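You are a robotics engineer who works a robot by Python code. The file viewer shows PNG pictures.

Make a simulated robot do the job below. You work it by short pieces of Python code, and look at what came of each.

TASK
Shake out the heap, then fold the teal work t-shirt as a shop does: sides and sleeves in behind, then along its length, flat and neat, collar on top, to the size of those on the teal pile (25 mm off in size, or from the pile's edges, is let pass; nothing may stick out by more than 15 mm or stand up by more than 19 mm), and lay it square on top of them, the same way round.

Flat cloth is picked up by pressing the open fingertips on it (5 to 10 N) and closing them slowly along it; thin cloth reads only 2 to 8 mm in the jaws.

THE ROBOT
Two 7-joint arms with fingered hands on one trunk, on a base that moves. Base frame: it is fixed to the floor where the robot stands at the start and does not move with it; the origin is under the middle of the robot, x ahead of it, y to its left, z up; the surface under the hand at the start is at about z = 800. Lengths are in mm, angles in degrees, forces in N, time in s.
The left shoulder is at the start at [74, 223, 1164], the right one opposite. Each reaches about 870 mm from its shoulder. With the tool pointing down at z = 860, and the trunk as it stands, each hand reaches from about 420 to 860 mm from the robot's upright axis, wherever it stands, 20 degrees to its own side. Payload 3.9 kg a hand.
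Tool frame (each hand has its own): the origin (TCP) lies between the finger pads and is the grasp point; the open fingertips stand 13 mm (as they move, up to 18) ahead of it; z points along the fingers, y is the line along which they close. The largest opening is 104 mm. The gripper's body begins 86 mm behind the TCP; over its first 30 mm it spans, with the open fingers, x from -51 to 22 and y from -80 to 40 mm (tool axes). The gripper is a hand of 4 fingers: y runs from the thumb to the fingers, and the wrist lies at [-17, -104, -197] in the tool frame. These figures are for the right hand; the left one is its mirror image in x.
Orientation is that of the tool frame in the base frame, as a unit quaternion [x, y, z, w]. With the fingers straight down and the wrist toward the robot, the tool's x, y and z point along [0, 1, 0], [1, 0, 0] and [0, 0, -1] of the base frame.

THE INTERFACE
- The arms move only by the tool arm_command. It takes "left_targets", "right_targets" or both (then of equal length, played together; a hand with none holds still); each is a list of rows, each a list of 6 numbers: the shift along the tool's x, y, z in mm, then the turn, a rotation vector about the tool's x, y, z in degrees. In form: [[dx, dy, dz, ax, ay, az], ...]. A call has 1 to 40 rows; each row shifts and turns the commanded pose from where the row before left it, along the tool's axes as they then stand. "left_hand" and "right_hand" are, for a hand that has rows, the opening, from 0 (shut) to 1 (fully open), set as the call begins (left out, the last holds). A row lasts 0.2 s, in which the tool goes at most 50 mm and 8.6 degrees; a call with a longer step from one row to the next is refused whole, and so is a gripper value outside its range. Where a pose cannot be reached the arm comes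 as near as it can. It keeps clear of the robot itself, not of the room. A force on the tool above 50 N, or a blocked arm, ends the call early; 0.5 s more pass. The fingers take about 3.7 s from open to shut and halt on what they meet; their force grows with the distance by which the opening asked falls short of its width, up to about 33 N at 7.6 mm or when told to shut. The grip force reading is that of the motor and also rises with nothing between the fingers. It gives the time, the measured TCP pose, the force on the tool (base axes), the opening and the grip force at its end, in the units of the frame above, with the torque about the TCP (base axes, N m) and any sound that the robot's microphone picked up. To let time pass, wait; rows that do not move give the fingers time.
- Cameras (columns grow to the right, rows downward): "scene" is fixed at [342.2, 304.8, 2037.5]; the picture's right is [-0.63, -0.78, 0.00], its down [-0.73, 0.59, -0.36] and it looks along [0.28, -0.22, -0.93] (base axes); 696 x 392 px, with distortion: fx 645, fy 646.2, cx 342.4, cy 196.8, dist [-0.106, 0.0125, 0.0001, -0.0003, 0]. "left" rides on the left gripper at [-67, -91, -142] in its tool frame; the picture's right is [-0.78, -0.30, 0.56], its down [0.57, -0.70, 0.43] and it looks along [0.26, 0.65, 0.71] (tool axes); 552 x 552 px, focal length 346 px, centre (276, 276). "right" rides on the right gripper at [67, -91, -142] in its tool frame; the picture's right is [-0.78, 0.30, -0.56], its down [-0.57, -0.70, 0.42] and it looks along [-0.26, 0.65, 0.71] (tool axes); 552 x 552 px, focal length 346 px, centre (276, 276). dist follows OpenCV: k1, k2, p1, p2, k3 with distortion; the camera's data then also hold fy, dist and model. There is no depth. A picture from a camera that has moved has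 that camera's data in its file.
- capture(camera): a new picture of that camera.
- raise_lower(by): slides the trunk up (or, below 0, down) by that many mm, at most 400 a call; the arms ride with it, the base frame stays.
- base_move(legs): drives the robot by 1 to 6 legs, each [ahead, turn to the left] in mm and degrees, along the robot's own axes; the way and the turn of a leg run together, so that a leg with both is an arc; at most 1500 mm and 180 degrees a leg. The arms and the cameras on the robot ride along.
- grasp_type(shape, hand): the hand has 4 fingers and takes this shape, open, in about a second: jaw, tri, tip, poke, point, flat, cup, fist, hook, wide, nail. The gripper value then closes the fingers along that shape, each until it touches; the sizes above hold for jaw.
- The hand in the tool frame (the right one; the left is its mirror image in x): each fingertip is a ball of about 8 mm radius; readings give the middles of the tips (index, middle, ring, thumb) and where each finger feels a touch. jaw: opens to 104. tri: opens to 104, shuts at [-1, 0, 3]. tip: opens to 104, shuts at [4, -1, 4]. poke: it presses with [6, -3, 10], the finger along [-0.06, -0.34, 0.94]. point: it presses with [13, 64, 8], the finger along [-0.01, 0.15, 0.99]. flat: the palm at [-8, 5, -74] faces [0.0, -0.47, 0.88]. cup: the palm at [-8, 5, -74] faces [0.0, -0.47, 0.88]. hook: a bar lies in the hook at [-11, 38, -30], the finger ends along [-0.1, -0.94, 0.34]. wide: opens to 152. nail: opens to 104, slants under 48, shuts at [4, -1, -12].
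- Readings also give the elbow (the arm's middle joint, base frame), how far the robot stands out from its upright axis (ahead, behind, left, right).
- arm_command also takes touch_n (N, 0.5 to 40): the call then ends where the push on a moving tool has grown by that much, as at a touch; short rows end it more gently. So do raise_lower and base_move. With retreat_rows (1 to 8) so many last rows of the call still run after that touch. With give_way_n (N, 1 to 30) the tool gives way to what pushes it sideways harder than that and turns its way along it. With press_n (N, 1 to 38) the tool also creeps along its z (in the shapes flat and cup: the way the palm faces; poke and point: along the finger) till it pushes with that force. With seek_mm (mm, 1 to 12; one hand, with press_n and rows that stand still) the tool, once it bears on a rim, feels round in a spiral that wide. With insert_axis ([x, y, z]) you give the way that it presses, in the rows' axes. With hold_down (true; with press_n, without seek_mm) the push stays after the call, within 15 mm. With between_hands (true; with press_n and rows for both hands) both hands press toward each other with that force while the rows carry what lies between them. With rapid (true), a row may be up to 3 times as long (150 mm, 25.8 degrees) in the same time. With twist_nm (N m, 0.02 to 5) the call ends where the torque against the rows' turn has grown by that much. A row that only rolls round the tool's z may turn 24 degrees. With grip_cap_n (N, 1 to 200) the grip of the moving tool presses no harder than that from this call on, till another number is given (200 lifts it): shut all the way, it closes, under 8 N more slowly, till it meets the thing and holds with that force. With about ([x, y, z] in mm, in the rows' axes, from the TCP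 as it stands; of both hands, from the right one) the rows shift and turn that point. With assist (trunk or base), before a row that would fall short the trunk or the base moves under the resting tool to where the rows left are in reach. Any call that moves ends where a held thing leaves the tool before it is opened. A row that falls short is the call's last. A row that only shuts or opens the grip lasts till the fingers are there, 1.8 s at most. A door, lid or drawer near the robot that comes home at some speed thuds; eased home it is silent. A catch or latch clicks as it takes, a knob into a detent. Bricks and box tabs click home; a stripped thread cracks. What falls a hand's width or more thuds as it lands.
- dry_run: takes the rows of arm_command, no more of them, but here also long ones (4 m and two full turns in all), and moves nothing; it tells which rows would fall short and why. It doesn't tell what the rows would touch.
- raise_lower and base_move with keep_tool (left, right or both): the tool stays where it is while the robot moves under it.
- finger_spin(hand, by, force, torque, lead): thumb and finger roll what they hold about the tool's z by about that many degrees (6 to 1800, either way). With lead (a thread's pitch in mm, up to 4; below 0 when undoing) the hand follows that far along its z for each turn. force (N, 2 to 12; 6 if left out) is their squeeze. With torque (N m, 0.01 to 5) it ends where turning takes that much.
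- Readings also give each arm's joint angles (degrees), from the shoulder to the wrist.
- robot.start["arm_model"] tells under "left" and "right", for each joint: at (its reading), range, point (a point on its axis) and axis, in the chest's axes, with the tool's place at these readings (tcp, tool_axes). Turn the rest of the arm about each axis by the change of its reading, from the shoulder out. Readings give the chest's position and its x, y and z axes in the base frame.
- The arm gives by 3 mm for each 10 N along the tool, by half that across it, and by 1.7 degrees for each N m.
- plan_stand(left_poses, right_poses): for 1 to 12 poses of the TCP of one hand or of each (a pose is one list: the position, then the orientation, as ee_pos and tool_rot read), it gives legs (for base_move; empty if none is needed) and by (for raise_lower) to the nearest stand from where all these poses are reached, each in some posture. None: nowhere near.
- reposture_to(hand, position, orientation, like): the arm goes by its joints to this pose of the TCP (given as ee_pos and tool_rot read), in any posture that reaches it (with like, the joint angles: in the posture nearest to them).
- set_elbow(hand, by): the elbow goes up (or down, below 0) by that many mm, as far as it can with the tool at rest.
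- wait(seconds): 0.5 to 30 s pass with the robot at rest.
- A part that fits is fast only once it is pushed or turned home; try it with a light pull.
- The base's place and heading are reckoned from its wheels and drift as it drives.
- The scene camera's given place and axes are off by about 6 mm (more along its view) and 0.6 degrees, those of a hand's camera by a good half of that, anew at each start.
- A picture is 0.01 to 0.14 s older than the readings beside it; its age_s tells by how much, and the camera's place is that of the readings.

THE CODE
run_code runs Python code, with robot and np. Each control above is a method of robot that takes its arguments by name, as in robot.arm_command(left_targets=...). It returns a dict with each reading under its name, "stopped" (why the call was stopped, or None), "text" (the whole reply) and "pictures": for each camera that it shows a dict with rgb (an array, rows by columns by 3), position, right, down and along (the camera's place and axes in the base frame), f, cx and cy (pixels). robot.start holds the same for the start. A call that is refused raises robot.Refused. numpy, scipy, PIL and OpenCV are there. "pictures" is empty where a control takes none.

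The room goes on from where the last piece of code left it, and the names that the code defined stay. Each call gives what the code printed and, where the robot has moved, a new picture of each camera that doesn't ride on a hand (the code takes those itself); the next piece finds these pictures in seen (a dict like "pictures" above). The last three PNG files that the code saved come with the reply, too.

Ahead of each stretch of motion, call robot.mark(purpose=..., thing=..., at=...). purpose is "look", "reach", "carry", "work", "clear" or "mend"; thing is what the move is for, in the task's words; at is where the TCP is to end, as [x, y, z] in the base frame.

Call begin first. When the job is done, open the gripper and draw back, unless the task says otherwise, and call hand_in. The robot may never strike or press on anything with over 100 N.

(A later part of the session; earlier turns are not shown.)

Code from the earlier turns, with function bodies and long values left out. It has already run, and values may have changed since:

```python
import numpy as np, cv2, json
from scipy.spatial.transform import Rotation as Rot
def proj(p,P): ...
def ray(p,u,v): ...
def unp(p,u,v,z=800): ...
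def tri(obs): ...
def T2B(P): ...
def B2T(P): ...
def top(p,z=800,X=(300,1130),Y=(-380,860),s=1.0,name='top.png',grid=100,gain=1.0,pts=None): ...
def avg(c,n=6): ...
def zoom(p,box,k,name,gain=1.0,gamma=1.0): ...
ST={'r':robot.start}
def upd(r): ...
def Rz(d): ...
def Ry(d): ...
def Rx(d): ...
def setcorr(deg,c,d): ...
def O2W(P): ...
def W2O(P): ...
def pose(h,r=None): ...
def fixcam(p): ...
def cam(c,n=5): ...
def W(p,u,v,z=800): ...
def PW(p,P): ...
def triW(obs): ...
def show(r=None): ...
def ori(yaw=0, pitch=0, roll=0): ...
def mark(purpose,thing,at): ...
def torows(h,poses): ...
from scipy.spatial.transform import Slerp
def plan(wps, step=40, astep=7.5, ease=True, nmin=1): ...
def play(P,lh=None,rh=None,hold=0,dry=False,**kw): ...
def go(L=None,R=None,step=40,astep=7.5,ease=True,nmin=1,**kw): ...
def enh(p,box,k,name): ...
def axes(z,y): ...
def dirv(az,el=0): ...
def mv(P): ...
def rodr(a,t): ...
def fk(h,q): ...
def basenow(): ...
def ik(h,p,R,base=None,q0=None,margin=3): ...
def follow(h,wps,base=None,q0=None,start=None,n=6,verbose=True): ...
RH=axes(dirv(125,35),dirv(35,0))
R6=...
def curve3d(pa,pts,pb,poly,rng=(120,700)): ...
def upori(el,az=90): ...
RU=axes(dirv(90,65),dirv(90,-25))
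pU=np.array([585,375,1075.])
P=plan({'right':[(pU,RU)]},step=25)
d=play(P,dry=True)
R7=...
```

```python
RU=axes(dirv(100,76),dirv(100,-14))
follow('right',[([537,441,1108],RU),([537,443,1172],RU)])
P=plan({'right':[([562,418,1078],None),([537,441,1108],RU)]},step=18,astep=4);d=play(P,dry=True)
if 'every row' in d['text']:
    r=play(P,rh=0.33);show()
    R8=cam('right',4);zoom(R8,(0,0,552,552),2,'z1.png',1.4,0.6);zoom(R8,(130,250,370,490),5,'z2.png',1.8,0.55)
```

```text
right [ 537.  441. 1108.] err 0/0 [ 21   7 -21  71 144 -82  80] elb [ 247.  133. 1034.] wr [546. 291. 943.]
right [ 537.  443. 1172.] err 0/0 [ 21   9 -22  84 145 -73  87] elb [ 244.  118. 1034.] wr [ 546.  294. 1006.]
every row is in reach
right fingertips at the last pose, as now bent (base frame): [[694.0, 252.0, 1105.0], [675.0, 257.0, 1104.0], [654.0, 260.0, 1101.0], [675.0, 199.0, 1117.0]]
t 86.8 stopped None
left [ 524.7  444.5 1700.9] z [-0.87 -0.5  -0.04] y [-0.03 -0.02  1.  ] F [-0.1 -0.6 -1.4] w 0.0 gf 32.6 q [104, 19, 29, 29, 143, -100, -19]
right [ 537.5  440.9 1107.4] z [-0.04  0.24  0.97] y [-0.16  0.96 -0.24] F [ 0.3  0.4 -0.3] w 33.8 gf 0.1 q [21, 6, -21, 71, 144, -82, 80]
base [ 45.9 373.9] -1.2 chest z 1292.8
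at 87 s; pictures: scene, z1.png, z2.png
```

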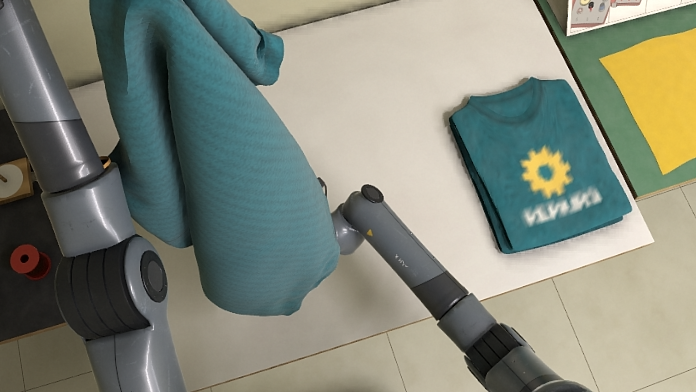

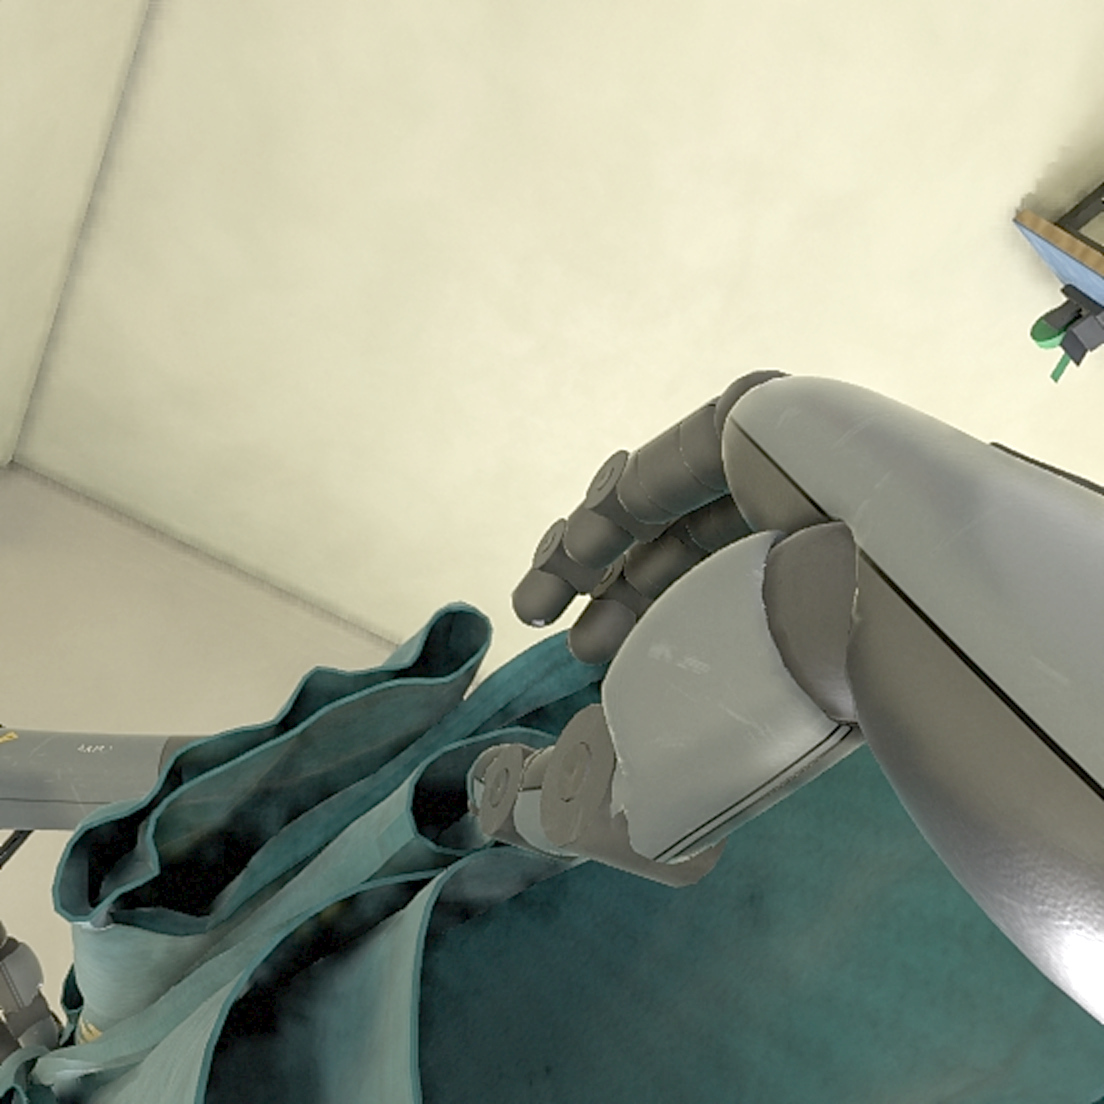

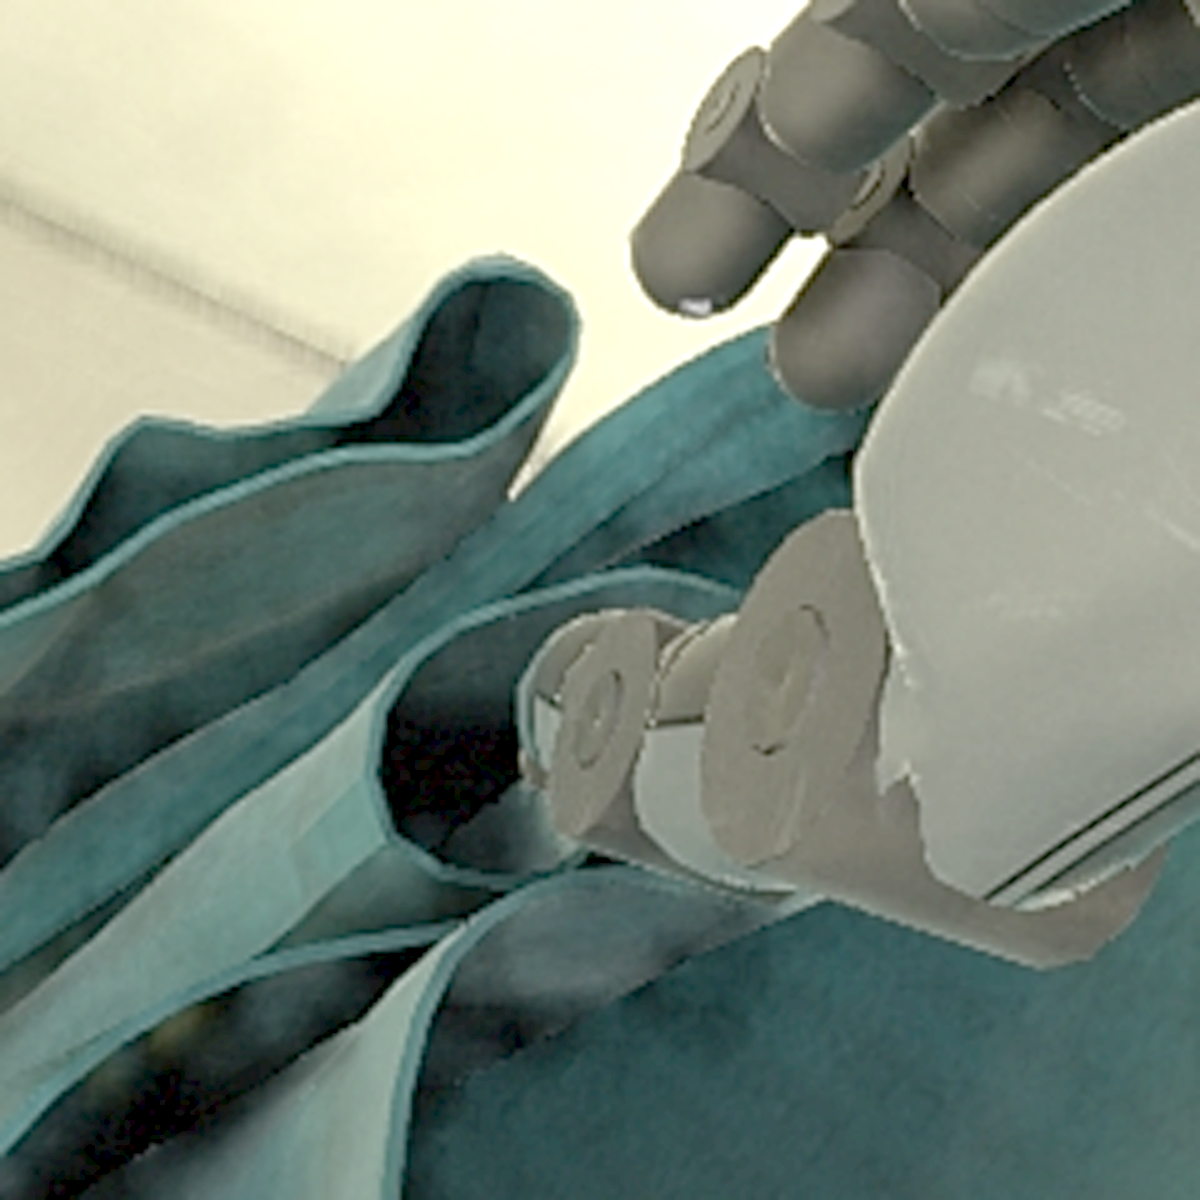

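```python
lp=[(130+u/5-.5,250+v/5-.5) for u,v in [(740,595),(640,570),(520,600),(430,640),(378,710),(375,790),(400,850),(500,885),(585,850)]]
o=curve3d(R6,[(142,436),(147,428),(152,424),(157,423),(161,430),(162,442)],R8,lp)
print()
o=curve3d(R7,[(254,377),(262,371),(276,371)],R8,lp)
print('at z=1149');
for uv in lp: print(np.round(uv),W(R8,*uv,1149).round(),PW(R6,W(R8,*uv,1149)).round())
print('outer ret',[W(R8,130+u/5,250+v/5,1148).round() for u,v in [(450,930),(270,960),(100,1060)]])
print('front ret',[W(R8,130+u/5,250+v/5,1128).round() for u,v in [(800,895),(600,870),(480,910),(420,1030)]])
print('sleeve',[W(R8,130+u/5,250+v/5,z).round() for u,v,z in [(575,320,1145),(470,450,1150),(330,460,1156),(150,530,1166)]])
print('seam?',[W(R8,130+u/5,250+v/5,z).round() for u,v,z in [(375,760,1149),(300,830,1168),(60,1050,1260)]])
pr,Rr=pose('right');print([(pr+Rr@t).round() for t in np.array(ST['r']['right_fingertips'])])
zoom(R8,(90,360,270,520),7,'z2.png',1.5,0.8);
```

```text
(142, 436) [ 524.  462. 1168.] res 0.2 in b [237. 368.] dist to hand 533
(147, 428) [ 553.  412. 1142.] res 0.1 in b [207. 414.] dist to hand 560
(152, 424) [ 556.  413. 1140.] res 0.3 in b [204. 408.] dist to hand 563
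(157, 423) [ 558.  413. 1136.] res 0.2 in b [205. 404.] dist to hand 566
(161, 430) [ 558.  402. 1128.] res 0.3 in b [209. 419.] dist to hand 576
(162, 442) [ 552.  400. 1124.] res 0.3 in b [225. 425.] dist to hand 580

(254, 377) [ 554.  427. 1142.] res 0.1 in b [210. 385.] dist to hand 560
(262, 371) [ 551.  432. 1137.] res 0.2 in b [222. 375.] dist to hand 565
(276, 371) [ 568.  386. 1096.] res 0.2 in b [223. 424.] dist to hand 609
at z=1149
[278. 368.] [ 505.  461. 1149.] [154. 467.]
[258. 364.] [ 521.  458. 1149.] [157. 449.]
[234. 370.] [ 538.  447. 1149.] [157. 432.]
[216. 378.] [ 548.  437. 1149.] [154. 422.]
[205. 392.] [ 553.  427. 1149.] [150. 420.]
[204. 408.] [ 552.  418. 1149.] [143. 424.]
[210. 420.] [ 548.  413. 1149.] [138. 432.]
[230. 426.] [ 536.  413. 1149.] [133. 448.]
[246. 420.] [ 525.  420. 1149.] [134. 459.]
outer ret [array([ 541.,  406., 1148.]), array([ 559.,  398., 1148.]), array([ 572.,  387., 1148.])]
front ret [array([ 512.,  411., 1128.]), array([ 537.,  407., 1128.]), array([ 549.,  399., 1128.]), array([ 553.,  388., 1128.])]
sleeve [array([ 536.,  488., 1145.]), array([ 546.,  465., 1150.]), array([ 562.,  459., 1156.]), array([ 577.,  448., 1166.])]
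seam? [array([ 552.,  421., 1149.]), array([ 550.,  421., 1168.]), array([ 540.,  426., 1260.])]
[array([ 542.,  467., 1105.]), array([ 522.,  464., 1105.]), array([ 502.,  459., 1102.]), array([ 542.,  417., 1116.])]
at 87 s; pictures: z2.png
```

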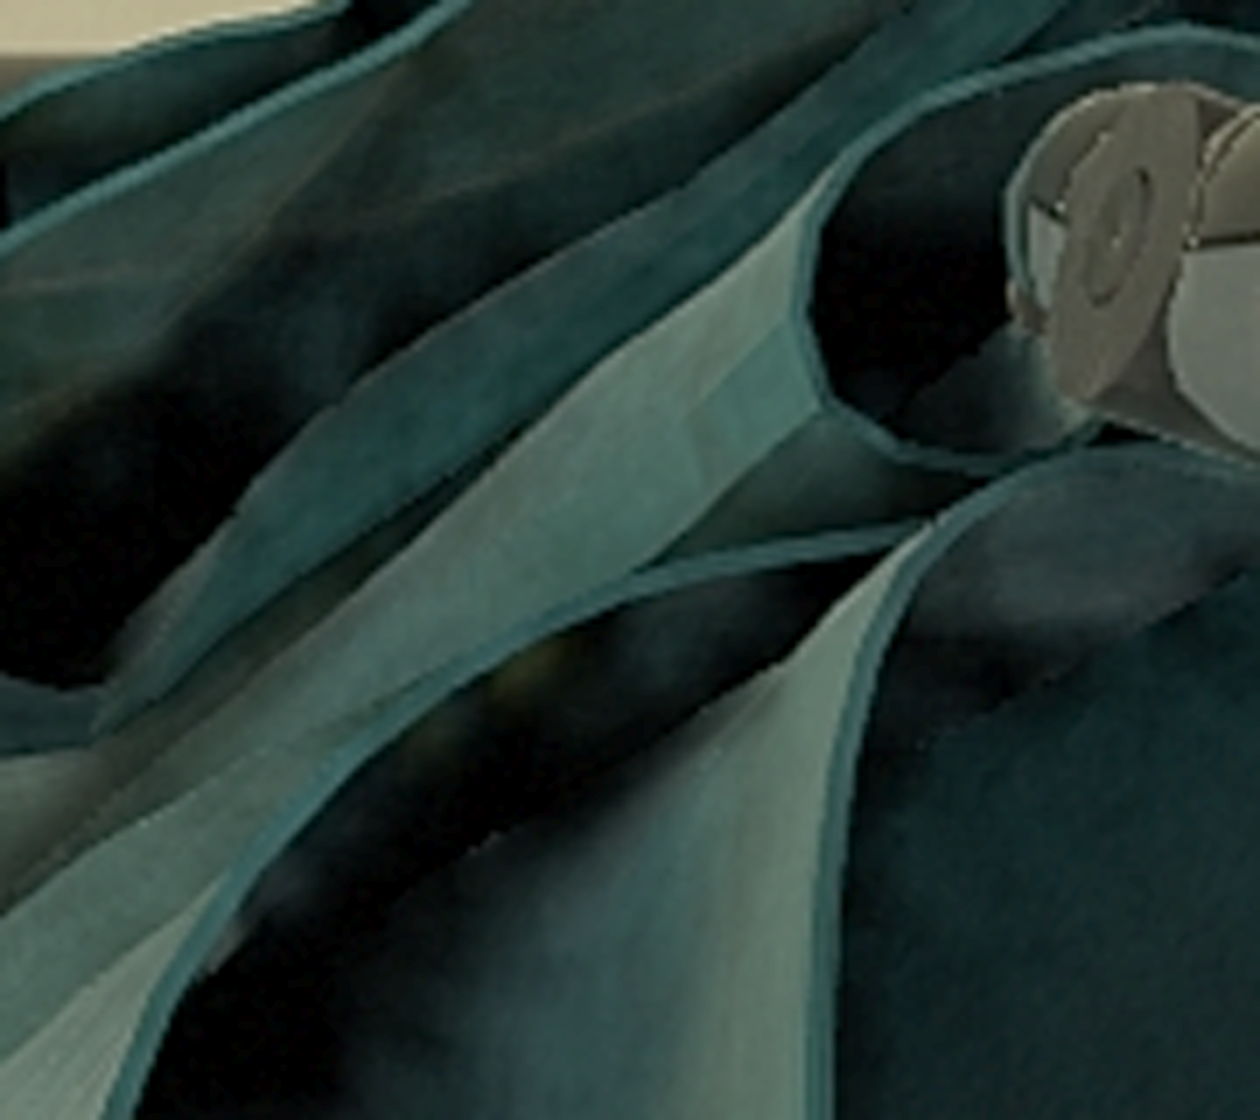

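```python
RU=axes(dirv(72,80),dirv(72,-10))
follow('right',[([534,442,1128],RU),([534,442,1172],RU)])
P=plan({'right':[([535,441,1112],axes(dirv(85,78),dirv(85,-12))),([534,442,1130],RU)]},step=8,astep=5);d=play(P,dry=True)
if 'every row' in d['text']:
    r=play(P,rh=0.18);show()
    R9=cam('right',4);zoom(R9,(130,250,370,490),5,'z2.png',1.8,0.55)
    pr,Rr=pose('right');print([(pr+Rr@t).round() for t in np.array(ST['r']['right_fingertips'])])
```

```text
right [ 534.  442. 1128.] err 0/0 [  6   0 -19  88 141 -61  64] elb [ 168.  158. 1008.] wr [476. 317. 953.]
right [ 534.  442. 1172.] err 0/0 [  6   2 -21  96 140 -55  68] elb [ 168.  149. 1008.] wr [476. 317. 996.]
every row is in reach
right fingertips at the last pose, as now bent (base frame): [[700.0, 242.0, 1130.0], [684.0, 255.0, 1130.0], [668.0, 268.0, 1127.0], [662.0, 209.0, 1137.0]]
t 88.8 stopped None
left [ 524.6  444.5 1700.9] z [-0.87 -0.5  -0.04] y [-0.03 -0.02  1.  ] F [-0.4 -0.7 -1.2] w 0.0 gf 33.2 q [104, 19, 29, 29, 143, -100, -19]
right [ 533.7  441.2 1130.3] z [0.06 0.16 0.99] y [ 0.3   0.94 -0.17] F [-0.2  0.3 -0.3] w 20.6 gf 0.0 q [6, 1, -20, 88, 142, -61, 64]
base [ 45.9 373.9] -1.2 chest z 1292.9
[array([ 546.,  455., 1131.]), array([ 529.,  461., 1130.]), array([ 510.,  468., 1129.]), array([ 529.,  424., 1135.])]
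at 89 s; pictures: scene, z2.png
```

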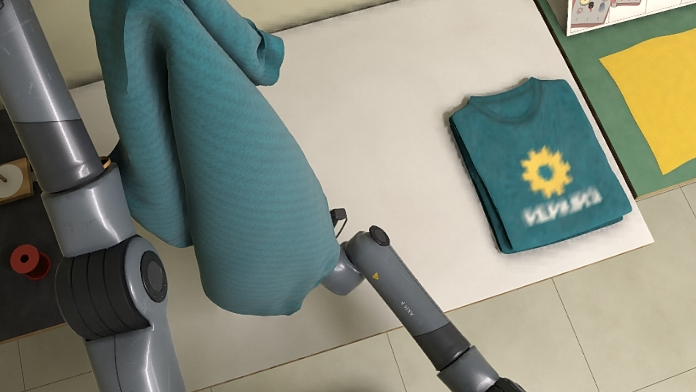

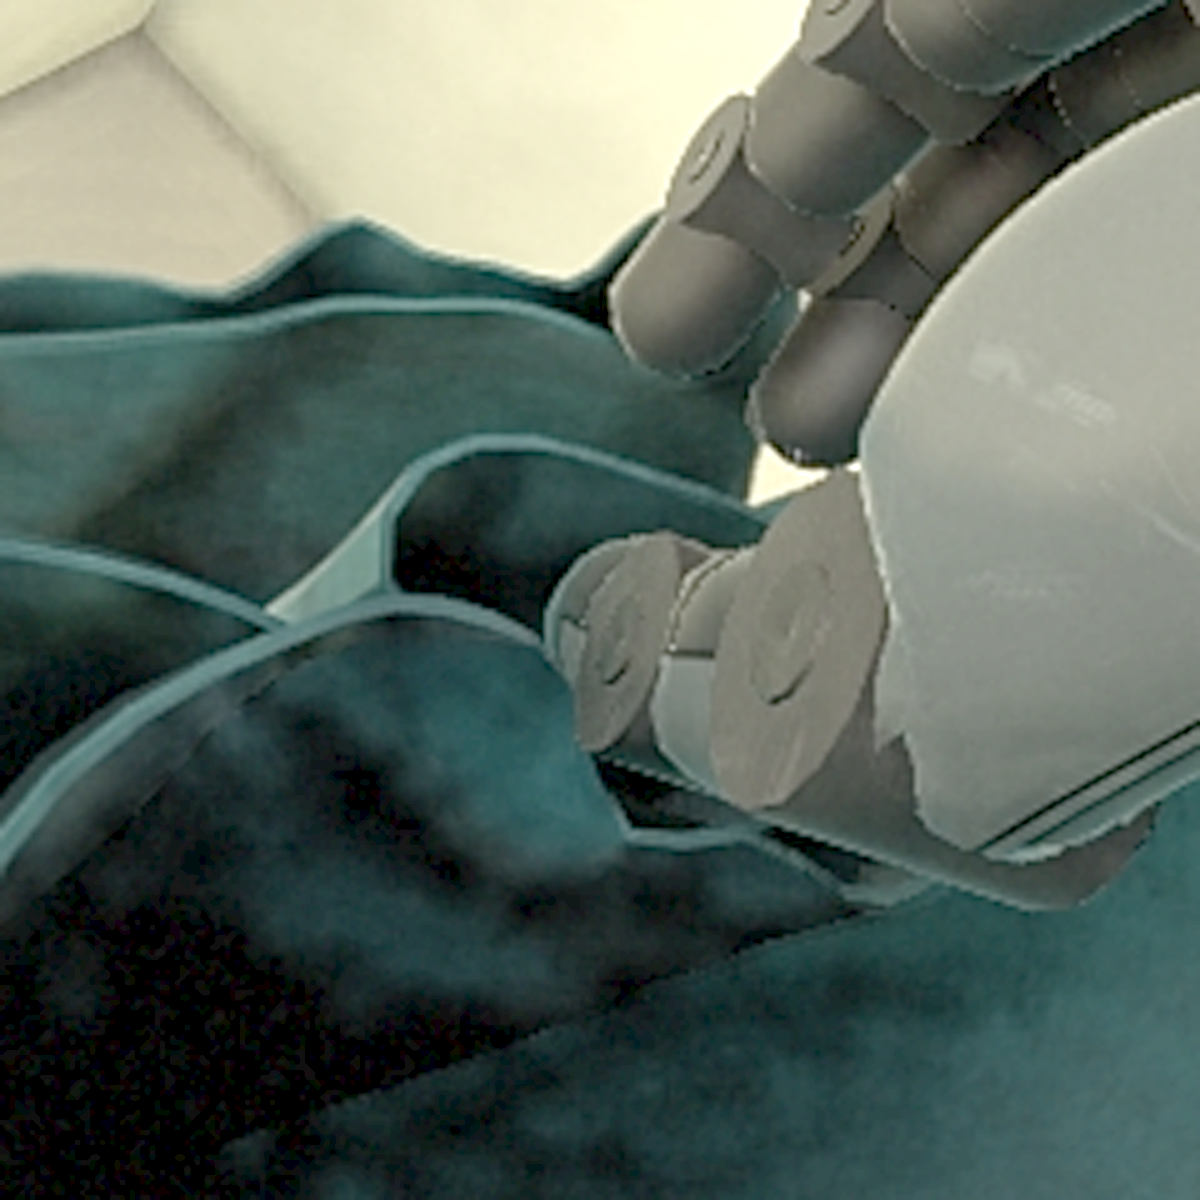

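```python
lp9=[(130+u/5-.5,250+v/5-.5) for u,v in [(760,515),(640,470),(520,440),(440,455),(390,520),(385,585)]]
for z in (1140,1148):
    print(z,[(Rr.T@(W(R9,*uv,z)-pr)).round().tolist() for uv in lp9])
o=curve3d(R9,lp9,R8,lp)
print([(Rr.T@(x-pr)).round().tolist() for x in o])
sl8=[(130+u/5-.5,250+v/5-.5) for u,v in [(575,320),(540,400),(470,450),(330,460),(150,530),(0,620)]]
o=curve3d(R9,[(130+u/5-.5,250+v/5-.5) for u,v in [(600,335),(500,305),(350,303),(200,328)]],R8,sl8)
print([(Rr.T@(x-pr)).round().tolist() for x in o]);print(ST['r']['right_fingertips'])
```

```text
1140 [[-9.0, 4.0, 11.0], [6.0, 0.0, 10.0], [20.0, -5.0, 9.0], [27.0, -12.0, 8.0], [29.0, -21.0, 6.0], [27.0, -27.0, 5.0]]
1148 [[-14.0, 10.0, 20.0], [3.0, 6.0, 19.0], [17.0, -0.0, 18.0], [25.0, -7.0, 17.0], [27.0, -17.0, 15.0], [25.0, -23.0, 14.0]]
(281.5, 352.5) [ 526.  452. 1142.] res 0.3 in b [256. 364.] dist to hand 559
(257.5, 343.5) [ 540.  442. 1141.] res 0.2 in b [237. 369.] dist to hand 560
(233.5, 337.5) [ 552.  431. 1140.] res 0.3 in b [218. 377.] dist to hand 562
(217.5, 340.5) [ 556.  423. 1139.] res 0.3 in b [207. 389.] dist to hand 563
(207.5, 353.5) [ 555.  414. 1141.] res 0.1 in b [205. 406.] dist to hand 562
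(206.5, 366.5) [ 551.  409. 1142.] res 0.1 in b [209. 419.] dist to hand 561
[[-10.0, 6.0, 13.0], [6.0, 1.0, 11.0], [20.0, -5.0, 9.0], [27.0, -12.0, 7.0], [29.0, -21.0, 7.0], [27.0, -26.0, 7.0]]
(249.5, 316.5) [ 552.  462. 1152.] res 0.1 in b [214. 340.] dist to hand 550
(229.5, 310.5) [ 563.  458. 1156.] res 0.2 in b [193. 342.] dist to hand 546
(199.5, 310.1) [ 575.  449. 1165.] res 0.6 in b [164. 354.] dist to hand 538
(169.5, 315.1) [ 585.  440. 1177.] res 0.2 in b [135. 370.] dist to hand 528
[[11.0, 22.0, 25.0], [23.0, 20.0, 30.0], [37.0, 14.0, 38.0], [49.0, 7.0, 48.0]]
[[7.7, 16.8, 4.0], [-11.0, 17.1, 2.6], [-30.6, 17.9, 1.2], [0.5, -18.1, 2.0]]
at 89 s; pictures: none, as the robot has not moved
```

```python
r=upd(robot.arm_command(right_targets=[[1,-2,6,0,0,0],[1,0,8,0,0,0],[1,0,8,0,0,0],[0,0,8,0,0,0],[0,0,6,0,0,0]]))
R9=cam('right',2);zoom(R9,(130,250,370,490),5,'z1.png',1.8,0.55);show()
```

```text
t 90.9 stopped None
left [ 524.9  444.2 1700.8] z [-0.87 -0.5  -0.04] y [-0.03 -0.02  1.  ] F [-0.4 -0.7 -1.2] w 0.0 gf 33.4 q [104, 19, 29, 29, 143, -100, -19]
right [ 538.2  444.5 1165.4] z [0.06 0.16 0.99] y [ 0.3   0.94 -0.17] F [-0.1 -0.1 -0.3] w 20.6 gf 0.2 q [6, 2, -21, 94, 141, -56, 68]
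base [ 45.9 373.9] -1.2 chest z 1292.8
at 91 s; pictures: scene, z1.png
```

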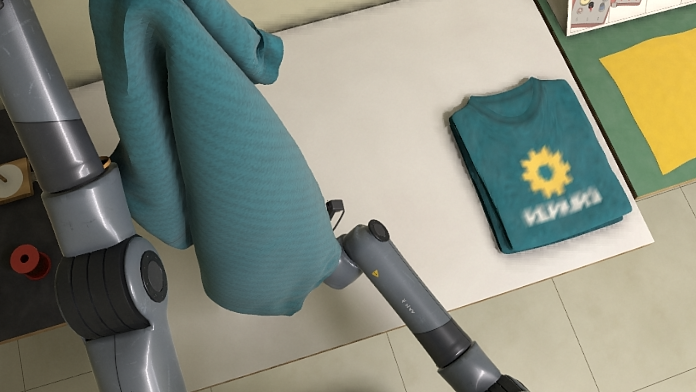

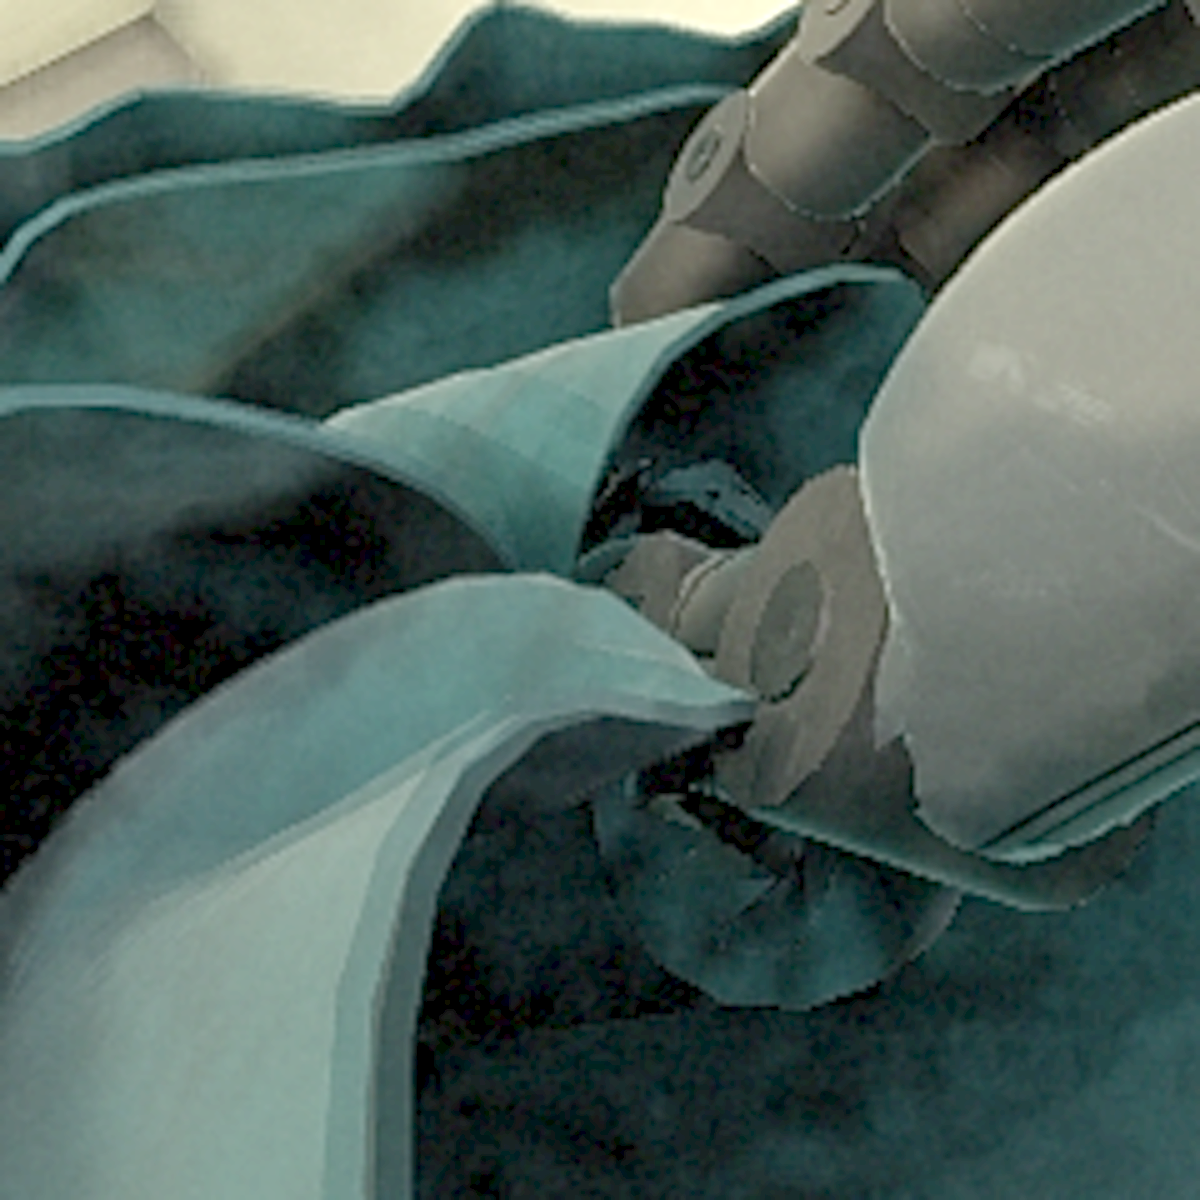

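```python
r=upd(robot.arm_command(right_targets=[[0]*6]*5,right_hand=0.0));show();print(r['right_fingertips'])
R9=cam('right',2);zoom(R9,(130,250,370,490),5,'z1.png',1.8,0.55)
pl,Rl=pose('left');pr,Rr=pose('right');print(np.linalg.norm(pl-pr))
Lw=[([535,470,1680],ori(-130,86)),([545,540,1630],ori(-105,80)),([550,610,1560],ori(-85,72)),([550,640,1500],ori(-75,65))]
Rw=[]
for (p_,_),th,yaz in zip(Lw,(20,45,70,90),(40,15,0,-10)):
    t=np.radians(th);d=np.array([0,np.sin(t),np.cos(t)]);zz=Rz(-15*th/90)@d
    Rw.append((np.array(p_)-d*522,axes(zz,Rx(-th)@dirv(yaz))))
follow('left',Lw);follow('right',Rw)
P=plan({'left':Lw,'right':Rw},step=30,astep=6);d=play(P,dry=True)
print([round(np.linalg.norm(a[0]-b[0])) for a,b in zip(P['left'],P['right'])])
```

```text
t 94.1 stopped None
left [ 524.7  444.  1700.9] z [-0.87 -0.5  -0.04] y [-0.03 -0.02  1.  ] F [-0.2 -0.7 -1.3] w 0.0 gf 33.2 q [104, 19, 29, 29, 143, -100, -19]
right [ 538.1  444.4 1165.9] z [0.06 0.16 0.99] y [ 0.3   0.94 -0.17] F [0.3 0.6 0.2] w 0.0 gf 33.0 q [6, 2, -21, 94, 141, -56, 68]
base [ 45.9 373.9] -1.2 chest z 1292.9
[[6.9, 3.2, 4.6], [-10.6, 2.3, 3.9], [-29.2, 0.2, 0.1], [-0.4, -8.2, 3.1]]
535.1688051446945
left [ 535.  470. 1680.] err 0/0 [ 88  23  23  56 140 -86 -20] elb [ 429.  616. 1343.] wr [ 679.  615. 1590.]
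left [ 545.  540. 1630.] err 0/0 [ 72  35  24  77 132 -80 -19] elb [ 409.  696. 1280.] wr [ 616.  740. 1561.]
left [ 550.  610. 1560.] err 0/0 [ 56  44  29  90 127 -79 -19] elb [ 363.  761. 1230.] wr [ 548.  830. 1521.]
left [ 550.  640. 1500.] err 0/0 [ 44  47  34  99 123 -81 -20] elb [ 325.  788. 1197.] wr [ 509.  859. 1489.]
right [ 535.  291. 1189.] err 0/0 [ -8  10  -6 115 137 -46  57] elb [  97.  101. 1007.] wr [ 440.  174. 1025.]
right [ 545.  171. 1261.] err 0/0 [-10  29  11 129 126 -33  60] elb [  84.    4. 1043.] wr [ 422.   32. 1136.]
right [ 550.  119. 1381.] err 0/0 [ -8  58  27 134 111 -24  76] elb [ 100. -104. 1151.] wr [ 410.  -37. 1305.]
right [ 550.  118. 1500.] err 0/0 [  2  79  36 127 107 -31  80] elb [ 134. -138. 1255.] wr [ 403.  -46. 1465.]
every row is in reach
left fingertips at the last pose, as now bent (base frame): [[754.0, 408.0, 1498.0], [772.0, 399.0, 1505.0], [790.0, 405.0, 1500.0], [768.0, 409.0, 1494.0]]
right fingertips at the last pose, as now bent (base frame): [[580.0, -76.0, 1508.0], [582.0, -78.0, 1490.0], [580.0, -82.0, 1472.0], [571.0, -72.0, 1498.0]]
[534, 532, 529, 526, 524, 522, 522, 521, 521, 521, 521, 522, 522, 522, 522, 524, 524, 522, 519, 518, 518, 520, 522]
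at 95 s; pictures: scene, z1.png
```

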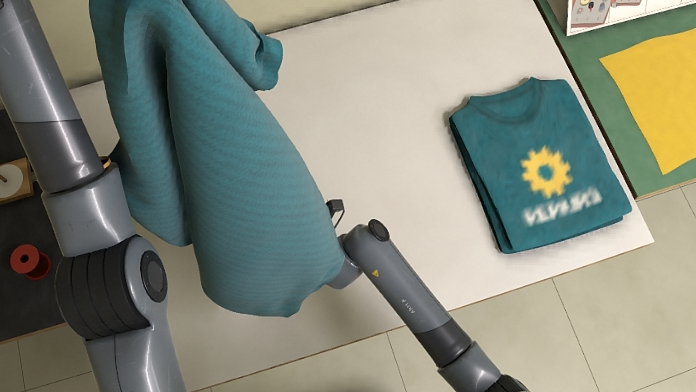

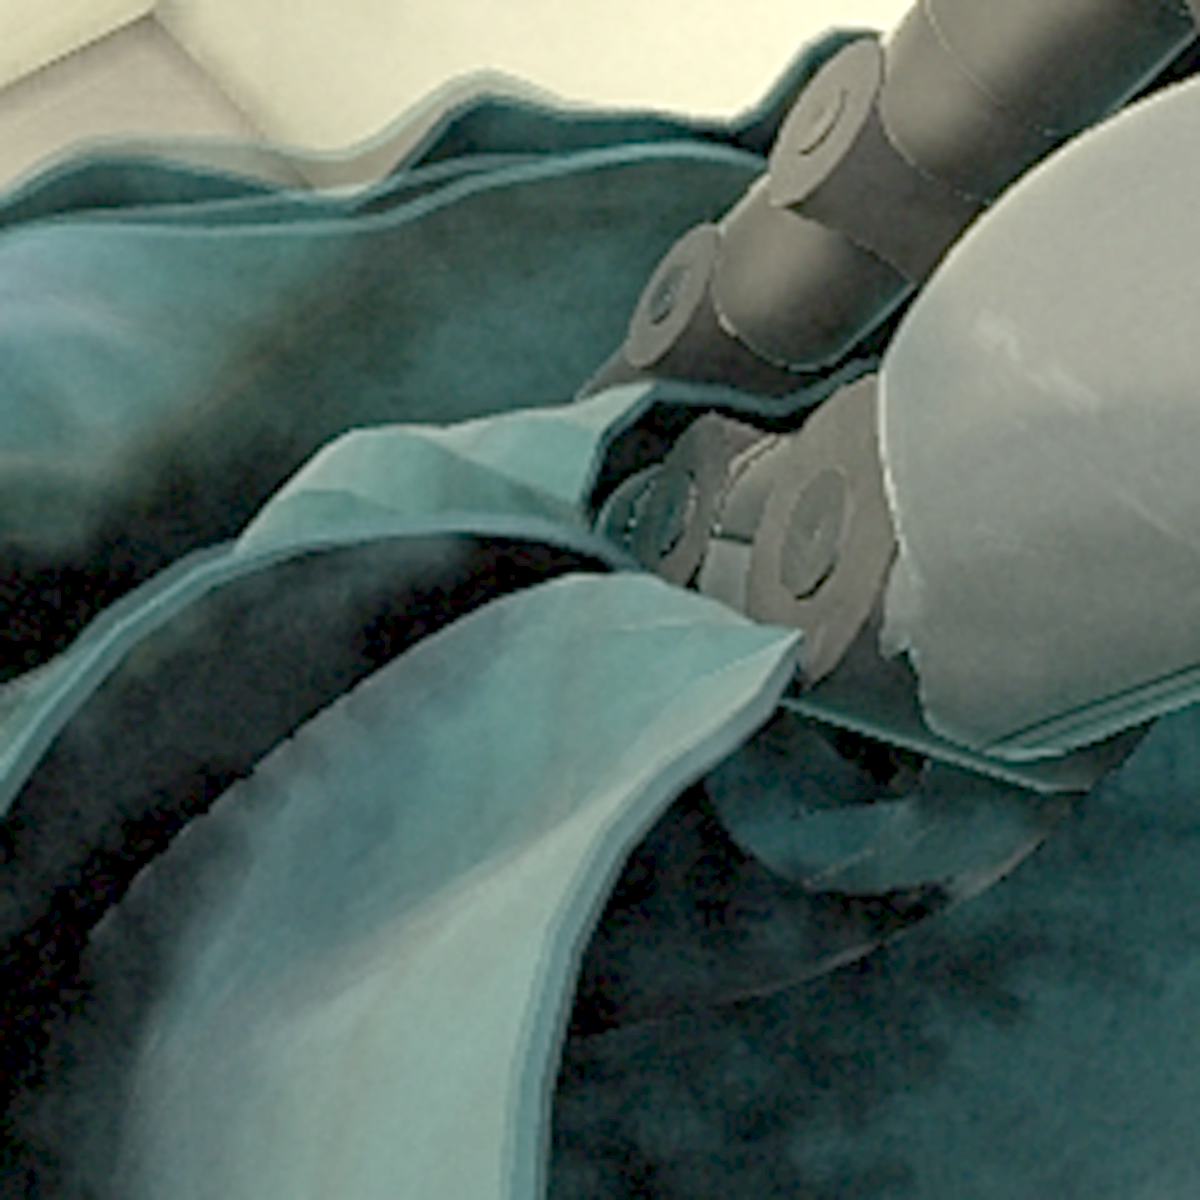

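```python
mark('work','teal work t-shirt (spread)',[560,118,1500])
Lw=[([528,450,1690],ori(-143,87)),([540,480,1670],ori(-125,85)),([550,540,1630],ori(-105,80)),([555,610,1560],ori(-85,72)),([560,640,1500],ori(-75,65))]
Rw=[(np.array([625,415,1175.]),axes(dirv(80,72),dirv(50)))]
for (p_,_),th,yaz,dx in zip(Lw[1:],(22,45,70,90),(30,10,0,-10),(100,70,30,0)):
    t=np.radians(th);d=np.array([0,np.sin(t),np.cos(t)]);zz=Rz(-15*th/90)@d
    Rw.append((np.array(p_)-d*np.sqrt(524**2-dx**2)+[dx,0,0],axes(zz,Rx(-th)@dirv(yaz))))
P=plan({'left':Lw,'right':Rw},step=28,astep=6);d=play(P,dry=True)
print([round(np.linalg.norm(a[0]-b[0])) for a,b in zip(P['left'],P['right'])])
if 'every row' in d['text']:
    r=play(P);r=upd(robot.wait(seconds=1.5));show()
    R9=cam('right',1);L9=cam('left',1);zoom(R9,(0,0,552,552),2,'z1.png',1.3,0.7);zoom(L9,(0,0,552,552),2,'z2.png',1.3,0.7)
```

```text
every row is in reach
left fingertips at the last pose, as now bent (base frame): [[764.0, 404.0, 1498.0], [781.0, 396.0, 1505.0], [800.0, 402.0, 1500.0], [777.0, 406.0, 1494.0]]
right fingertips at the last pose, as now bent (base frame): [[588.0, -82.0, 1508.0], [591.0, -84.0, 1490.0], [589.0, -87.0, 1472.0], [580.0, -77.0, 1498.0]]
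[534, 532, 530, 528, 524, 521, 520, 521, 523, 524, 525, 524, 524, 524, 524, 523, 524, 525, 526, 524, 521, 520, 521, 523, 524]
t 102.7 stopped None
left [ 559.2  641.  1500.5] z [ 0.24 -0.87 -0.42] y [ 0.11 -0.41  0.91] F [-0.5 -0.9 -0.4] w 0.0 gf 33.0 q [46, 46, 34, 97, 120, -83, -20]
right [ 558.   116.7 1500.4] z [ 0.26  0.97 -0.  ] y [ 0.95 -0.25  0.19] F [-0.2  0.2  0. ] w 0.0 gf 32.6 q [3, 81, 34, 125, 109, -29, 78]
base [ 45.9 373.9] -1.2 chest z 1293.4
at 103 s; pictures: scene, z1.png, z2.png
```

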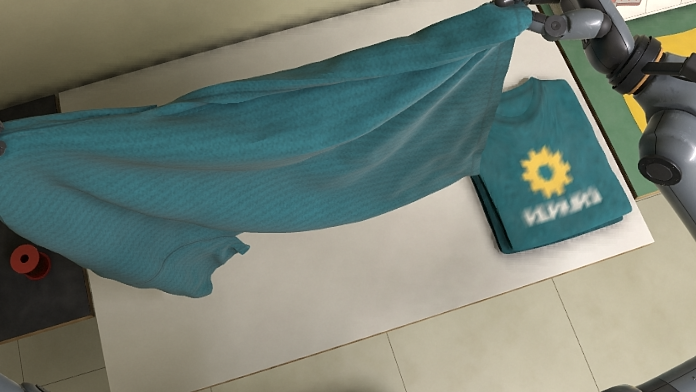

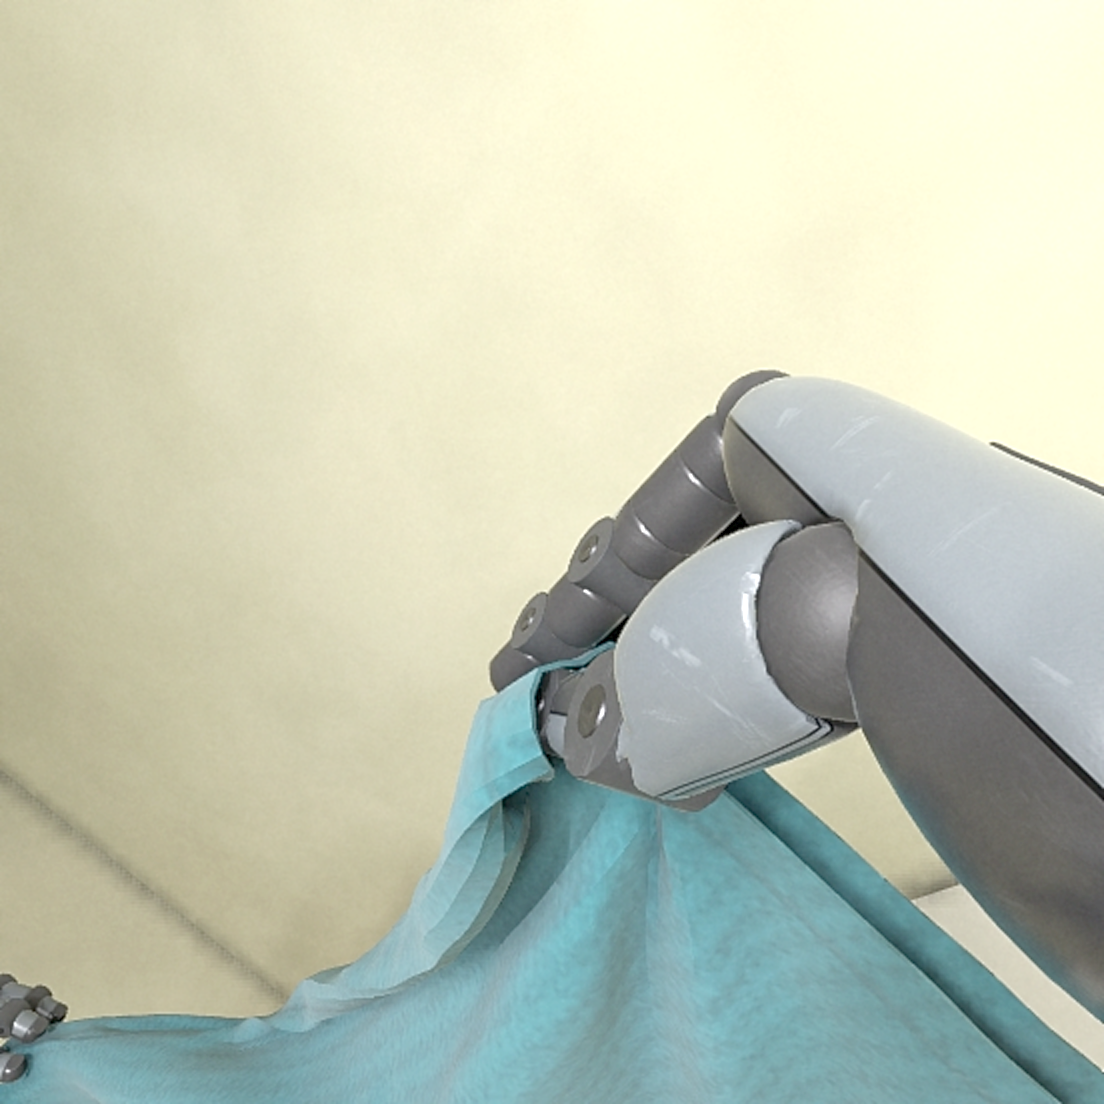

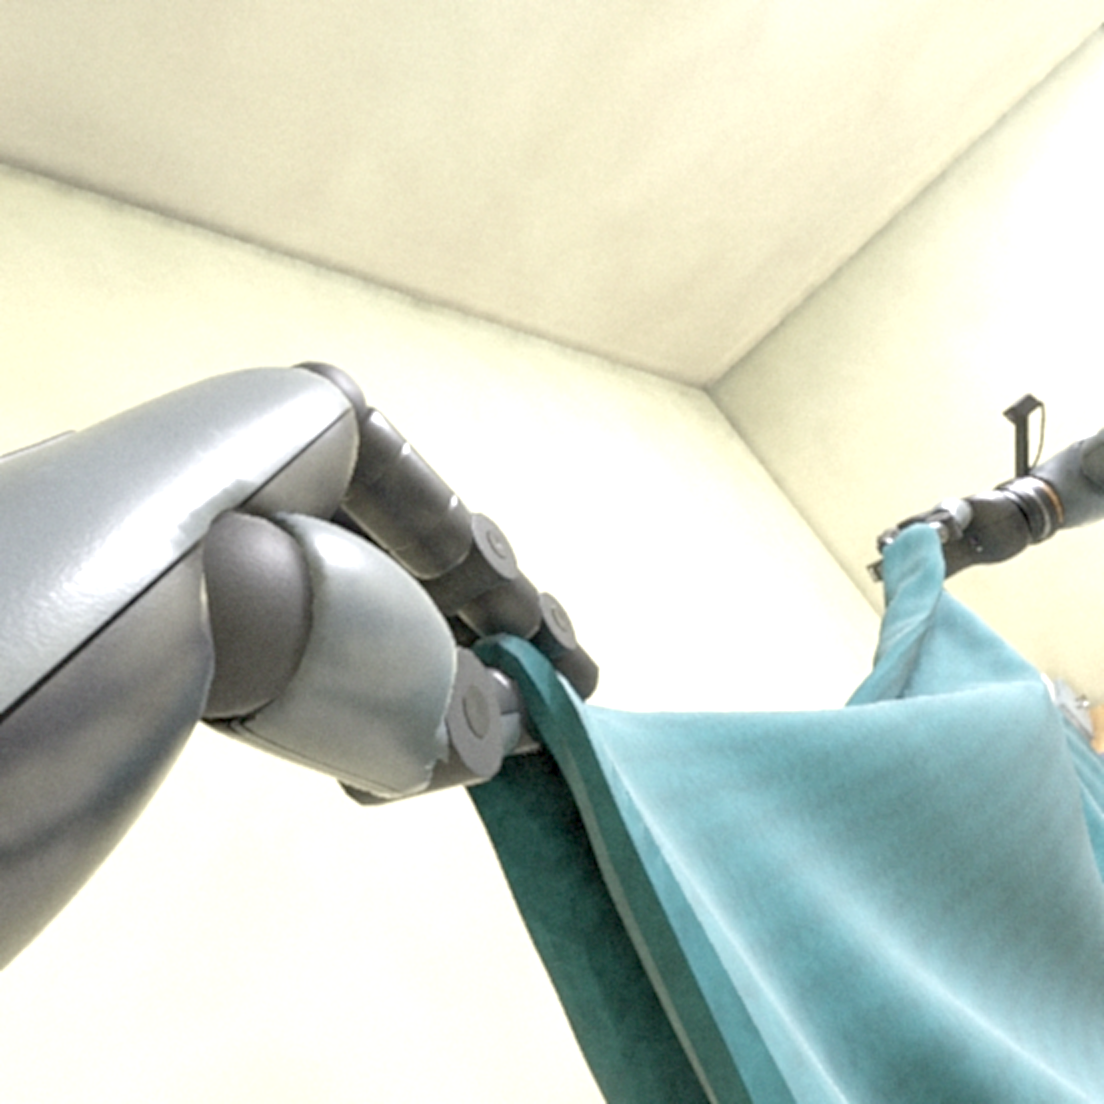

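```python
pl,Rl=pose('left');pr,Rr=pose('right')
r=go(L=[(pl+[0,10,0],None)],R=[(pr+[0,-10,0],None)],step=4,ease=False,hold=4);show()
print(B2T(r['left_mean force']),B2T(r['right_mean force']))
S6=cam('scene',3);enh(S6,(0,0,600,330),2.3,'z1.png');R9=cam('right',2);enh(R9,(0,280,552,552),2.4,'z2.png');
```

```text
t 104.2 stopped None
left [ 559.9  650.6 1500. ] z [ 0.24 -0.87 -0.42] y [ 0.11 -0.41  0.91] F [-0.5 -0.7 -0.4] w 0.0 gf 33.0 q [47, 46, 35, 95, 120, -84, -20]
right [ 558.4  106.9 1500.9] z [ 0.26  0.97 -0.  ] y [ 0.95 -0.25  0.19] F [-0.2  0.2  0. ] w 0.0 gf 32.8 q [4, 79, 35, 124, 110, -31, 76]
base [ 45.9 373.9] -1.2 chest z 1293.4
[-0.41582763 -0.77516926 -0.37      ] [-0.10984031  0.22546642 -0.01      ]
at 105 s; pictures: scene, z1.png, z2.png
```

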